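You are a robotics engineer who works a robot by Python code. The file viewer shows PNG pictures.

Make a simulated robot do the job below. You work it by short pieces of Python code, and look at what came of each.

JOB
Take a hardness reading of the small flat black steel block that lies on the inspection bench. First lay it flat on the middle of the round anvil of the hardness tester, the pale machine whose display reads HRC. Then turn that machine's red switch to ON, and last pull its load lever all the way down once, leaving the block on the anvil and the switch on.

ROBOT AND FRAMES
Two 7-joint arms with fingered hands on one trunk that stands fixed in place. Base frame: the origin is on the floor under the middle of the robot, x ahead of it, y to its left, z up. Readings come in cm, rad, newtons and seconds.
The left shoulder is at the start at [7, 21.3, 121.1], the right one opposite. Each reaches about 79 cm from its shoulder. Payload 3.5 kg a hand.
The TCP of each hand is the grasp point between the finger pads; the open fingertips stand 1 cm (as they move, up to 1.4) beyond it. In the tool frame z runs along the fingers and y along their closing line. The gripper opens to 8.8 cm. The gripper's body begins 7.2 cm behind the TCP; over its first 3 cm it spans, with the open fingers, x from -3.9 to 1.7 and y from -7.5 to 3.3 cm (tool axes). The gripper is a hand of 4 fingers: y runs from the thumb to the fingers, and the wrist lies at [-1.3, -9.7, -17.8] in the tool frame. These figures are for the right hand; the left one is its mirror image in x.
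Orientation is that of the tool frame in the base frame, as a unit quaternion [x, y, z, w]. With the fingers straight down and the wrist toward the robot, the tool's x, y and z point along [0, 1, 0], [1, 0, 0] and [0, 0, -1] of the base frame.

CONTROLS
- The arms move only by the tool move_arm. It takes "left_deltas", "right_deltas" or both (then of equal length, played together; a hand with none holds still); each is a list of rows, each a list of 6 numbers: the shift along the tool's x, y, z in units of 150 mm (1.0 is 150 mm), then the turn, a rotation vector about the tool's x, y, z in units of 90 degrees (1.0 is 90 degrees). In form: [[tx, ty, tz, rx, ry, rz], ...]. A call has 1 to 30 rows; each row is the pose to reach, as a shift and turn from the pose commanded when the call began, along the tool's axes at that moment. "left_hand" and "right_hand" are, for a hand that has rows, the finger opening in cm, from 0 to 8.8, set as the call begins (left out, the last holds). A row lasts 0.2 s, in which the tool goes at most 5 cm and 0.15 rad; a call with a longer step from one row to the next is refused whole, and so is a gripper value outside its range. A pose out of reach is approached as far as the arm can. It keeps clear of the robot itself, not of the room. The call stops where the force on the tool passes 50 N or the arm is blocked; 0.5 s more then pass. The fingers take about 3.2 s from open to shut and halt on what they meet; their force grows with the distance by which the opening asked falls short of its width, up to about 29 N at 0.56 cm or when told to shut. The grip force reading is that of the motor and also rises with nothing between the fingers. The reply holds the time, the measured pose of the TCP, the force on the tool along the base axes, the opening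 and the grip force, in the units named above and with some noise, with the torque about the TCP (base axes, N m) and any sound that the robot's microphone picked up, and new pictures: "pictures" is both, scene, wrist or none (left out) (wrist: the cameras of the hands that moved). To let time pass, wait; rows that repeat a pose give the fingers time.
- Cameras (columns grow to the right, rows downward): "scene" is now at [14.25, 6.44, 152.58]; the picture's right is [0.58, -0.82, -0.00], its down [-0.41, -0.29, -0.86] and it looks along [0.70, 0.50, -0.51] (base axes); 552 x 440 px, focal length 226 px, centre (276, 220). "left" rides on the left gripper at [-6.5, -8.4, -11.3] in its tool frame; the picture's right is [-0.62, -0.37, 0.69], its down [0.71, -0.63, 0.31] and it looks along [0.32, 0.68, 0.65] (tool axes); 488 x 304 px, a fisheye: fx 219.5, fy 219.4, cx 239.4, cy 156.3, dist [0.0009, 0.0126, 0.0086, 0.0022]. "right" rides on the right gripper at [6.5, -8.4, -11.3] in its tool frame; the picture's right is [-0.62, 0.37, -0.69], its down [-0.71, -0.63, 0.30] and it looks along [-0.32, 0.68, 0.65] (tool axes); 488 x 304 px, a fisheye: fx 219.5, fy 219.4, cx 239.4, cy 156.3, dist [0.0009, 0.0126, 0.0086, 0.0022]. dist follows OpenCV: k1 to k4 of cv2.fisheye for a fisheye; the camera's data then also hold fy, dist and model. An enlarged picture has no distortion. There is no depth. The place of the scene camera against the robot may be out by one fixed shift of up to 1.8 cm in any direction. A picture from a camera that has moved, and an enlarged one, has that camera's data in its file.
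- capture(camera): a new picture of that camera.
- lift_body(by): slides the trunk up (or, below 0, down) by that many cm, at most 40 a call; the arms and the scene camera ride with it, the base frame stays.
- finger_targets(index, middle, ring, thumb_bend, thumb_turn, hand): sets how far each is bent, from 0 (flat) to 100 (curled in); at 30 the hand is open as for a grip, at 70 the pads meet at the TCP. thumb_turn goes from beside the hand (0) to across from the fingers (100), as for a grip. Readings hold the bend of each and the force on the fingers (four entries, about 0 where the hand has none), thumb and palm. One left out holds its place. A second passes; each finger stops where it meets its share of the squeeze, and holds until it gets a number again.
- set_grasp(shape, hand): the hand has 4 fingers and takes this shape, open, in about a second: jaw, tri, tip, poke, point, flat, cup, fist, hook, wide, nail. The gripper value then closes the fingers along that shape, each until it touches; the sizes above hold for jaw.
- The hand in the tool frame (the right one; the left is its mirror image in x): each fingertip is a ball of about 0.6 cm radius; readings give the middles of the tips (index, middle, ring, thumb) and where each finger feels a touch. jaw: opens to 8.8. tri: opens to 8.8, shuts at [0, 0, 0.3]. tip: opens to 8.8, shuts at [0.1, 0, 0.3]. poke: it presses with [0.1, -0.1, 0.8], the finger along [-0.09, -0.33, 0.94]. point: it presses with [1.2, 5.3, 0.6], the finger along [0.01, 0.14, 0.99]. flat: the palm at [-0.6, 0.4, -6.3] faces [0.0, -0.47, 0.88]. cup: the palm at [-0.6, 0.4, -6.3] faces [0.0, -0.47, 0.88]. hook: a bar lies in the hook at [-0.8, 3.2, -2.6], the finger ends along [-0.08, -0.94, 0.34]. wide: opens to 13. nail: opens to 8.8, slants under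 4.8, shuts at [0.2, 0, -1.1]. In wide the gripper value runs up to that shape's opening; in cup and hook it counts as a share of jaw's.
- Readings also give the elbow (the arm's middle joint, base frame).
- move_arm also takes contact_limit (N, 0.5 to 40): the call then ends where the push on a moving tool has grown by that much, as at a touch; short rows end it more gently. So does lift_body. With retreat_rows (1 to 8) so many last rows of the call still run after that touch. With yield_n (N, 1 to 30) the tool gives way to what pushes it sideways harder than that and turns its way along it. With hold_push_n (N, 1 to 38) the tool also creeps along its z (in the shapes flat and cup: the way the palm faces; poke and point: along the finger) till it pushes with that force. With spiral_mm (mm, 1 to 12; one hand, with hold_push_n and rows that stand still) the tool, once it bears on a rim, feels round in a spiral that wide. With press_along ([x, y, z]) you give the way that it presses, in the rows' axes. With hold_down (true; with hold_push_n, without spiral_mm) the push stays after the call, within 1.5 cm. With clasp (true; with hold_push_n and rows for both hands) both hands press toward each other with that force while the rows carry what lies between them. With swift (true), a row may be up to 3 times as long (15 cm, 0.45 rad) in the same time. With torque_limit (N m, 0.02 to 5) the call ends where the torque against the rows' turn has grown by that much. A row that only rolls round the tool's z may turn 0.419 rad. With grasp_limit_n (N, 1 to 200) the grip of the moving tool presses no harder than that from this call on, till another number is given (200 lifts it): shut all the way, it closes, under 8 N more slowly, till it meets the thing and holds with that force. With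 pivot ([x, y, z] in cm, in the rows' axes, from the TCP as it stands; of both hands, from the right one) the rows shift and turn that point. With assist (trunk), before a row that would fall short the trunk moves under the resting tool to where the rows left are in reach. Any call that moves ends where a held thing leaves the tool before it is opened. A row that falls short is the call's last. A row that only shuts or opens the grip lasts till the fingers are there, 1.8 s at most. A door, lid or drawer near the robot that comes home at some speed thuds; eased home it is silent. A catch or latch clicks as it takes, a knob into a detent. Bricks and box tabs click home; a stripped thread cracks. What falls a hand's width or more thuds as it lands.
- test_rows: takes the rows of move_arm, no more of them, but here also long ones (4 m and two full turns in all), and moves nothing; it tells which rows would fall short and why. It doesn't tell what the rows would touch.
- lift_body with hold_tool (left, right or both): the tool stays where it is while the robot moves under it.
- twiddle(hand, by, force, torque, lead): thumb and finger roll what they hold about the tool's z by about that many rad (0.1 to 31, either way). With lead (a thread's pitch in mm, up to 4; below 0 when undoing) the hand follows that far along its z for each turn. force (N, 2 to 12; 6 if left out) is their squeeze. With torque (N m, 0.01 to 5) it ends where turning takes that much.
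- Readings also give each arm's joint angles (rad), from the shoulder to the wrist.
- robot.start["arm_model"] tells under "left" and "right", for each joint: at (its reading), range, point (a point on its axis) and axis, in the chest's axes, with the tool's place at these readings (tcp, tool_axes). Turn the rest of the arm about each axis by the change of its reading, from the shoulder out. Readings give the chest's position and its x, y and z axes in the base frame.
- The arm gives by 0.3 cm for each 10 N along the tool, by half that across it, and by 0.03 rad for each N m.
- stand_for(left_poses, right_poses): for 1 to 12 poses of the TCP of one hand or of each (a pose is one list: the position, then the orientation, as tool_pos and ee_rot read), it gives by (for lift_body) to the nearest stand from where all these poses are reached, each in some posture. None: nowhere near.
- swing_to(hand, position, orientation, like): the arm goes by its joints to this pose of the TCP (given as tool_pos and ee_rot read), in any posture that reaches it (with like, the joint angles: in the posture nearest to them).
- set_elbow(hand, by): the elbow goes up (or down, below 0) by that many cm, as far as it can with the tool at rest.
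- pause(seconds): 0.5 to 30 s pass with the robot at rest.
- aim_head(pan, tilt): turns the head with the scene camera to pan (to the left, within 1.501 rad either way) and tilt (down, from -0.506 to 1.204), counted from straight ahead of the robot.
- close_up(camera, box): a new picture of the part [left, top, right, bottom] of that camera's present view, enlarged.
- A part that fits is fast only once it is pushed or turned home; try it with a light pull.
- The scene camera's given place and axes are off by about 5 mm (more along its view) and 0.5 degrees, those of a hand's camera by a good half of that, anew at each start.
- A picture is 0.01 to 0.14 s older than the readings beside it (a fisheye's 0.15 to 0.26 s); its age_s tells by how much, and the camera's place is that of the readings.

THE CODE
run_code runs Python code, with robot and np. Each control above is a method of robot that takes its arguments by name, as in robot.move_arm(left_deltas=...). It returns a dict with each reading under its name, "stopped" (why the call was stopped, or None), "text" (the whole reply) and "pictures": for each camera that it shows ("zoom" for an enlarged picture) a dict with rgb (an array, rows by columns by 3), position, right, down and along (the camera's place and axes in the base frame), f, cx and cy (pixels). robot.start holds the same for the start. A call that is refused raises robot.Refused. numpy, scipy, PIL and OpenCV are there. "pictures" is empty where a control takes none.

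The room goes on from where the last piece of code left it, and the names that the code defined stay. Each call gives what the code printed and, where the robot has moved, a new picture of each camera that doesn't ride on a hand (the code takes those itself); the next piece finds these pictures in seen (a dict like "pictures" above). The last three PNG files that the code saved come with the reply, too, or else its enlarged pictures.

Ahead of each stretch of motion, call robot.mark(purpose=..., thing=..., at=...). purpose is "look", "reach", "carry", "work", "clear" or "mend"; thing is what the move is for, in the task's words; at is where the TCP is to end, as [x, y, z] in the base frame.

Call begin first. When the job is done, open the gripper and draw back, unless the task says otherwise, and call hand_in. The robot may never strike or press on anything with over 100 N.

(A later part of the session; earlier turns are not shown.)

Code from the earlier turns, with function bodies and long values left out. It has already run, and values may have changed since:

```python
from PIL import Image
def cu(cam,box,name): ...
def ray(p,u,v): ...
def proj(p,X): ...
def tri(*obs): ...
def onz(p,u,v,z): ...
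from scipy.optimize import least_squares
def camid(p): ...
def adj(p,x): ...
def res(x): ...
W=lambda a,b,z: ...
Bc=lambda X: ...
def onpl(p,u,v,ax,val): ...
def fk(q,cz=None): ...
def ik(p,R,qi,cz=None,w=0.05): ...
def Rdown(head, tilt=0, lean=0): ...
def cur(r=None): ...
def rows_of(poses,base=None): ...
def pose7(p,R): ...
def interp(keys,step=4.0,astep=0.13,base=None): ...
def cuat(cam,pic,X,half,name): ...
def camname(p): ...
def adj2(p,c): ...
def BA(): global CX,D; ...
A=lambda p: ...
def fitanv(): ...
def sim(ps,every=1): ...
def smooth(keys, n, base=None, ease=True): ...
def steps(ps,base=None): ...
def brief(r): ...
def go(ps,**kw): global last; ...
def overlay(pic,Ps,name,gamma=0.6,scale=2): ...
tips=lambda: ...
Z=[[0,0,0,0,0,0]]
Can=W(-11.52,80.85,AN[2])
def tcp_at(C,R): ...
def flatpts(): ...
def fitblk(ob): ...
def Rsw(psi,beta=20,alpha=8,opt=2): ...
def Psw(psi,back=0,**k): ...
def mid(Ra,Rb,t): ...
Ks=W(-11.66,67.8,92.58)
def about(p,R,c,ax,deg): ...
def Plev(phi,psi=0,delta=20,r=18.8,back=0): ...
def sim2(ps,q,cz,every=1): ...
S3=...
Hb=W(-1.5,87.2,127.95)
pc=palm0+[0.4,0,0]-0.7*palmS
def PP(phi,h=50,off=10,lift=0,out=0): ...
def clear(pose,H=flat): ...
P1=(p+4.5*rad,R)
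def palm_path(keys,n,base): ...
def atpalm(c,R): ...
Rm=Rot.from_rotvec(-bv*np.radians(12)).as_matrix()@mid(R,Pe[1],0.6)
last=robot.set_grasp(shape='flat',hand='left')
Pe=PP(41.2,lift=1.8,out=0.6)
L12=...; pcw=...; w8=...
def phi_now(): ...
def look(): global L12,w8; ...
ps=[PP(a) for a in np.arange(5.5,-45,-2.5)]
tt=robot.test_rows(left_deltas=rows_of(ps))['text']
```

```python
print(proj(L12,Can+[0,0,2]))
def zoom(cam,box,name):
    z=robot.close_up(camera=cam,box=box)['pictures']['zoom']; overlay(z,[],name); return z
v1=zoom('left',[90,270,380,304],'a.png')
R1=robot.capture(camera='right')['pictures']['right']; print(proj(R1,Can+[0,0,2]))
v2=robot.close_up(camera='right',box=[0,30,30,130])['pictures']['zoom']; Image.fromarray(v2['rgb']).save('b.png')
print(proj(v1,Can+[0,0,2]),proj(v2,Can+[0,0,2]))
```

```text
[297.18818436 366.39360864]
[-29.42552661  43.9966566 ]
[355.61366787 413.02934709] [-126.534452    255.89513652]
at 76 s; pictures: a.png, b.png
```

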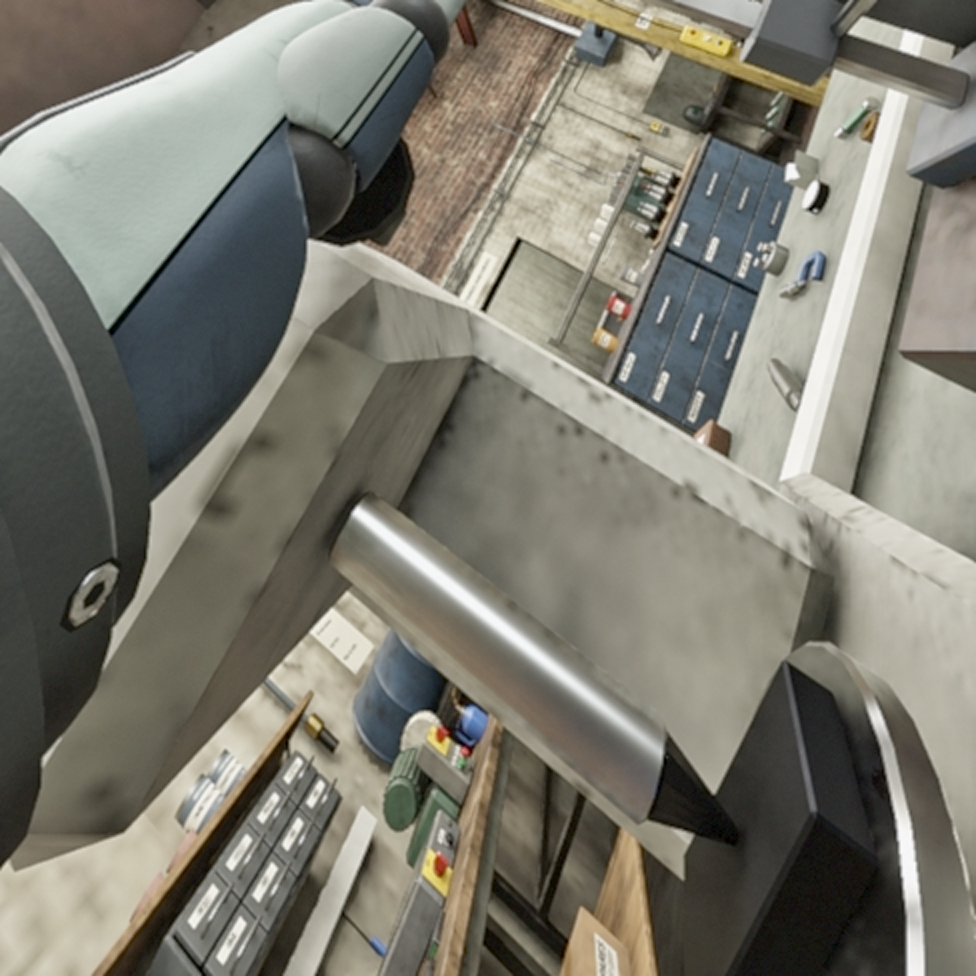

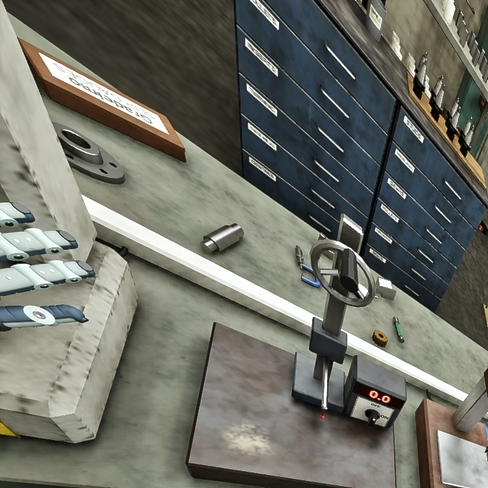

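```python
print('tip',onpl(A(v1),369,420,1,80.8))
last=robot.move_arm(left_deltas=Z*7,hold_push_n=17); brief(last); ph=phi_now()
v1=zoom('left',[90,270,380,304],'a.png')
w8=cuat('scene',A(S3),W(-6,72,125),45,'c.png')
```

```text
tip [-11.38  80.8  104.91]
stopped None | t 77.4 | tcp [  1.38  71.88 117.13] | F [-2.1  -6.37 16.2 ] T [-0.55  0.34  0.03] | w 0.01 g 0.0
 bend [0.0, 0.0, 0.0, 71.0, 0.0] ff [0.1, 0.0, 0.0, 0.0, 0.0, 17.2] tips [[-1.0, 8.04, -2.14], [0.99, 8.9, -1.64], [2.8, 8.19, -1.95], [-3.42, 4.66, -4.07]]
 tips bench [[6.03, 71.99, 124.1], [5.13, 73.69, 125.22], [3.24, 74.18, 125.49], [5.41, 68.19, 121.61]]
 q [2.567, 0.75, -0.731, 1.934, -1.309, 0.702, -1.588] elbow [-16.21  44.14 140.93] chest [-0.13, 0.03, 125.16]
  > left joints allow a turn about the tool's z of: [3.491, -1.222]
phi -23.1 r 21.4 Ftan(up) 17.4 Frad(out) -0.5 Fa -2.1
at 77 s; pictures: scene, a.png, c.png
```

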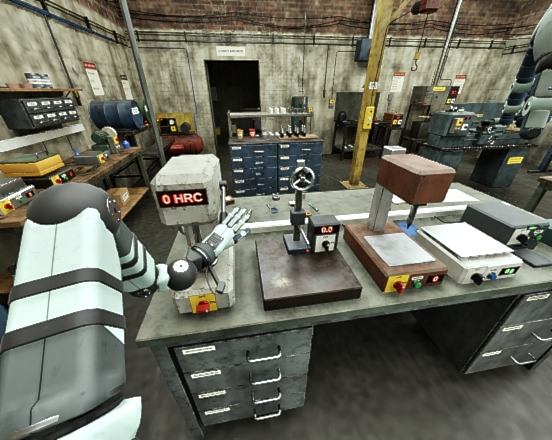

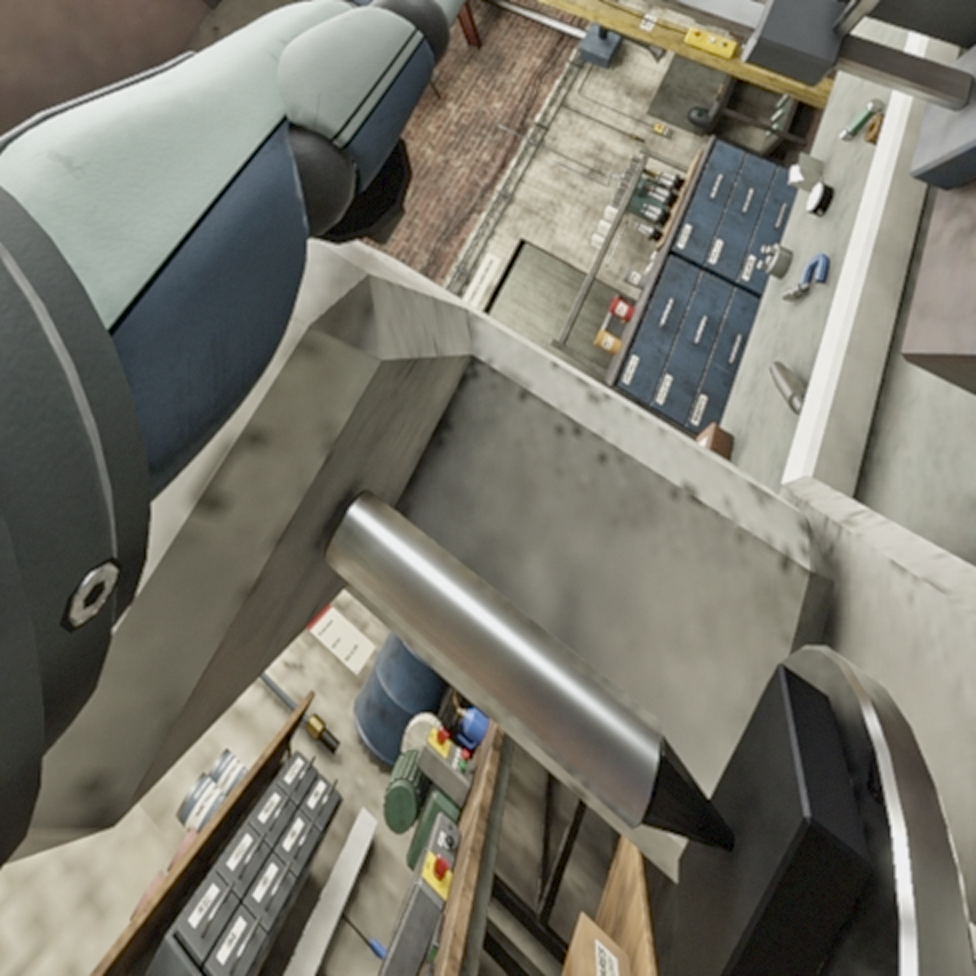

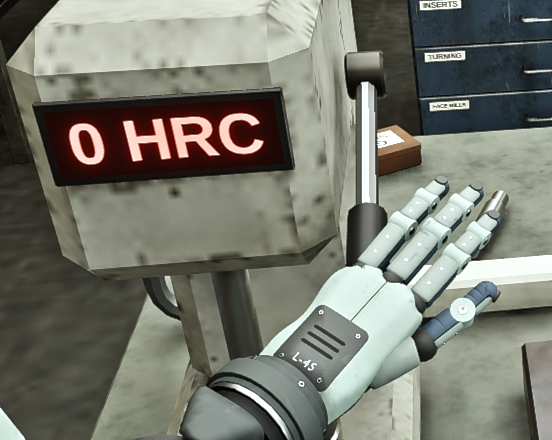

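```python
n=15; t=np.arange(1,n+1)/n; t=0.5*t+0.5*(3*t**2-2*t**3)
ps=[PP(-22.5+63.7*x) for x in t]
Pend=atpalm(W(-1,56,148.5),PP(41.2,off=16)[1])
ps2=palm_path([PP(41.2,lift=2.2,out=1.2),PP(41.2,lift=2.2,out=8),Pend],11,ps[-1])
print(steps(ps+ps2),[clear(x) for x in ps2])
tt=robot.test_rows(left_deltas=rows_of(ps+ps2))['text']; print(tt)
if 'every row is in reach' in tt:
    robot.mark(purpose='clear',thing='load lever of the hardness tester',at=list(map(float,Pend[0].round(1))))
    r=go(ps+ps2)
    S4=robot.capture(camera='scene')['pictures']['scene']
    f1=cuat('scene',A(S4),W(-8,75,118),95,'a.png')
    f2=cuat('scene',A(S4),Can,20,None); overlay(f2,[],'b.png')
    f3=cuat('scene',A(S4),Ks,20,'c.png')
```

```text
(np.float64(2.548633010099878), 0.09256554077606796) [(1.1, 6.3), (2.1, 7.5), (2.9, 8.6), (3.2, 9.7), (3.3, 10.4), (3.3, 10.6), (3.8, 11.1), (4.5, 11.9), (5.5, 12.8), (6.5, 13.6), (7.3, 14.3)]
every row is in reach
left fingertips at the last pose, as now bent (base frame): [[48.7, 38.8, 145.0], [49.3, 40.7, 144.1], [48.3, 42.5, 143.9], [45.4, 36.4, 147.0]]
stopped None | t 83.1 | tcp [  1.95  55.91 141.65] | F [ 0.71  0.43 -0.1 ] T [-0.01 -0.01 -0.01] | w 0.01 g 0.0
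 bend [0.0, 0.0, 0.0, 32.0, 0.0] ff [0.1, 0.0, 0.0, 0.0, 0.1, 0.0] tips [[-1.0, 8.04, -2.14], [0.99, 8.9, -1.64], [2.8, 8.19, -1.95], [-3.36, 4.79, -3.95]]
 tips bench [[6.64, 61.95, 145.09], [5.75, 63.79, 144.2], [3.86, 64.28, 143.91], [6.07, 58.02, 146.99]]
 q [2.962, -0.052, -1.25, 1.499, -1.435, -0.569, 0.49] elbow [ -6.49  24.99 154.23] chest [0.24, 0.12, 125.16]
  > left joints allow a turn about the tool's z of: [0.0, -2.269]
at 83 s; pictures: scene, a.png, b.png, c.png
```

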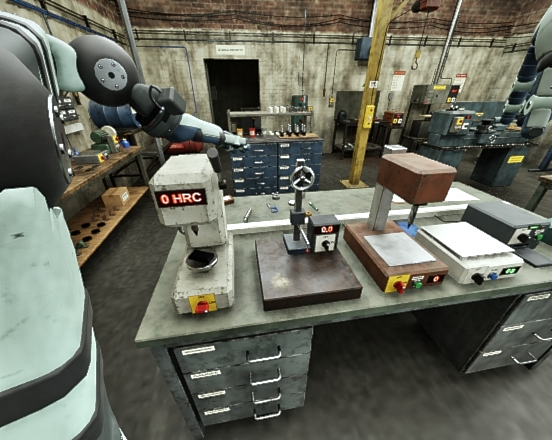

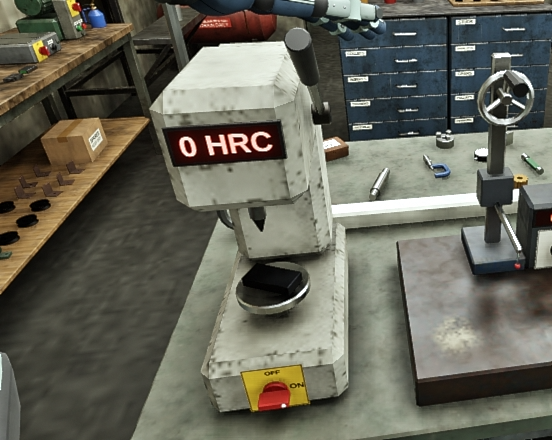

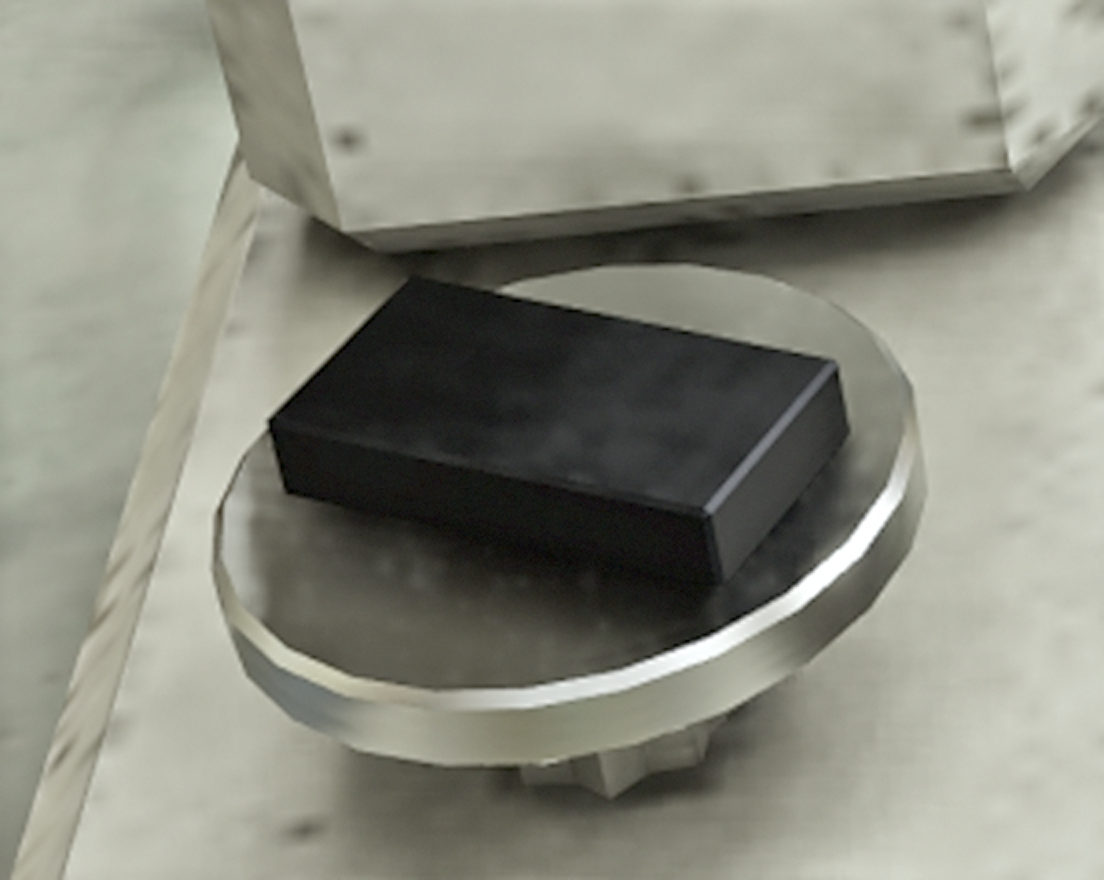

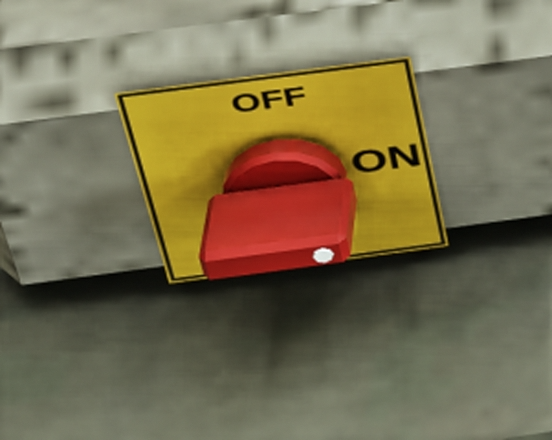

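```python
zt=103.45
rim=np.array([onpl(A(f2),u/2,v/2,2,zt-0.1)[:2] for u,v in [(218,530),(240,615),(350,688),(500,700),(650,672),(800,595),(890,505),(912,410),(860,322),(760,277),(640,263),(520,284),(250,452)]])
s=least_squares(lambda x:np.linalg.norm(rim-x[:2],axis=1)-x[2],[-11.5,80.8,5.3]); print(s.x.round(2))
top=np.array([onpl(A(f2),u/2,v/2,2,zt+1.45)[:2] for u,v in [(269,420),(413,276),(836,363),(709,514)]]); print(top.mean(0),top.mean(0)-s.x[:2])
```

```text
[-11.54  80.55   5.38]
[-11.5275  80.6425] [0.01719929 0.09298478]
at 83 s; pictures: none, as the robot has not moved
```

Request:
hand_in()

```text
Handed in.
```

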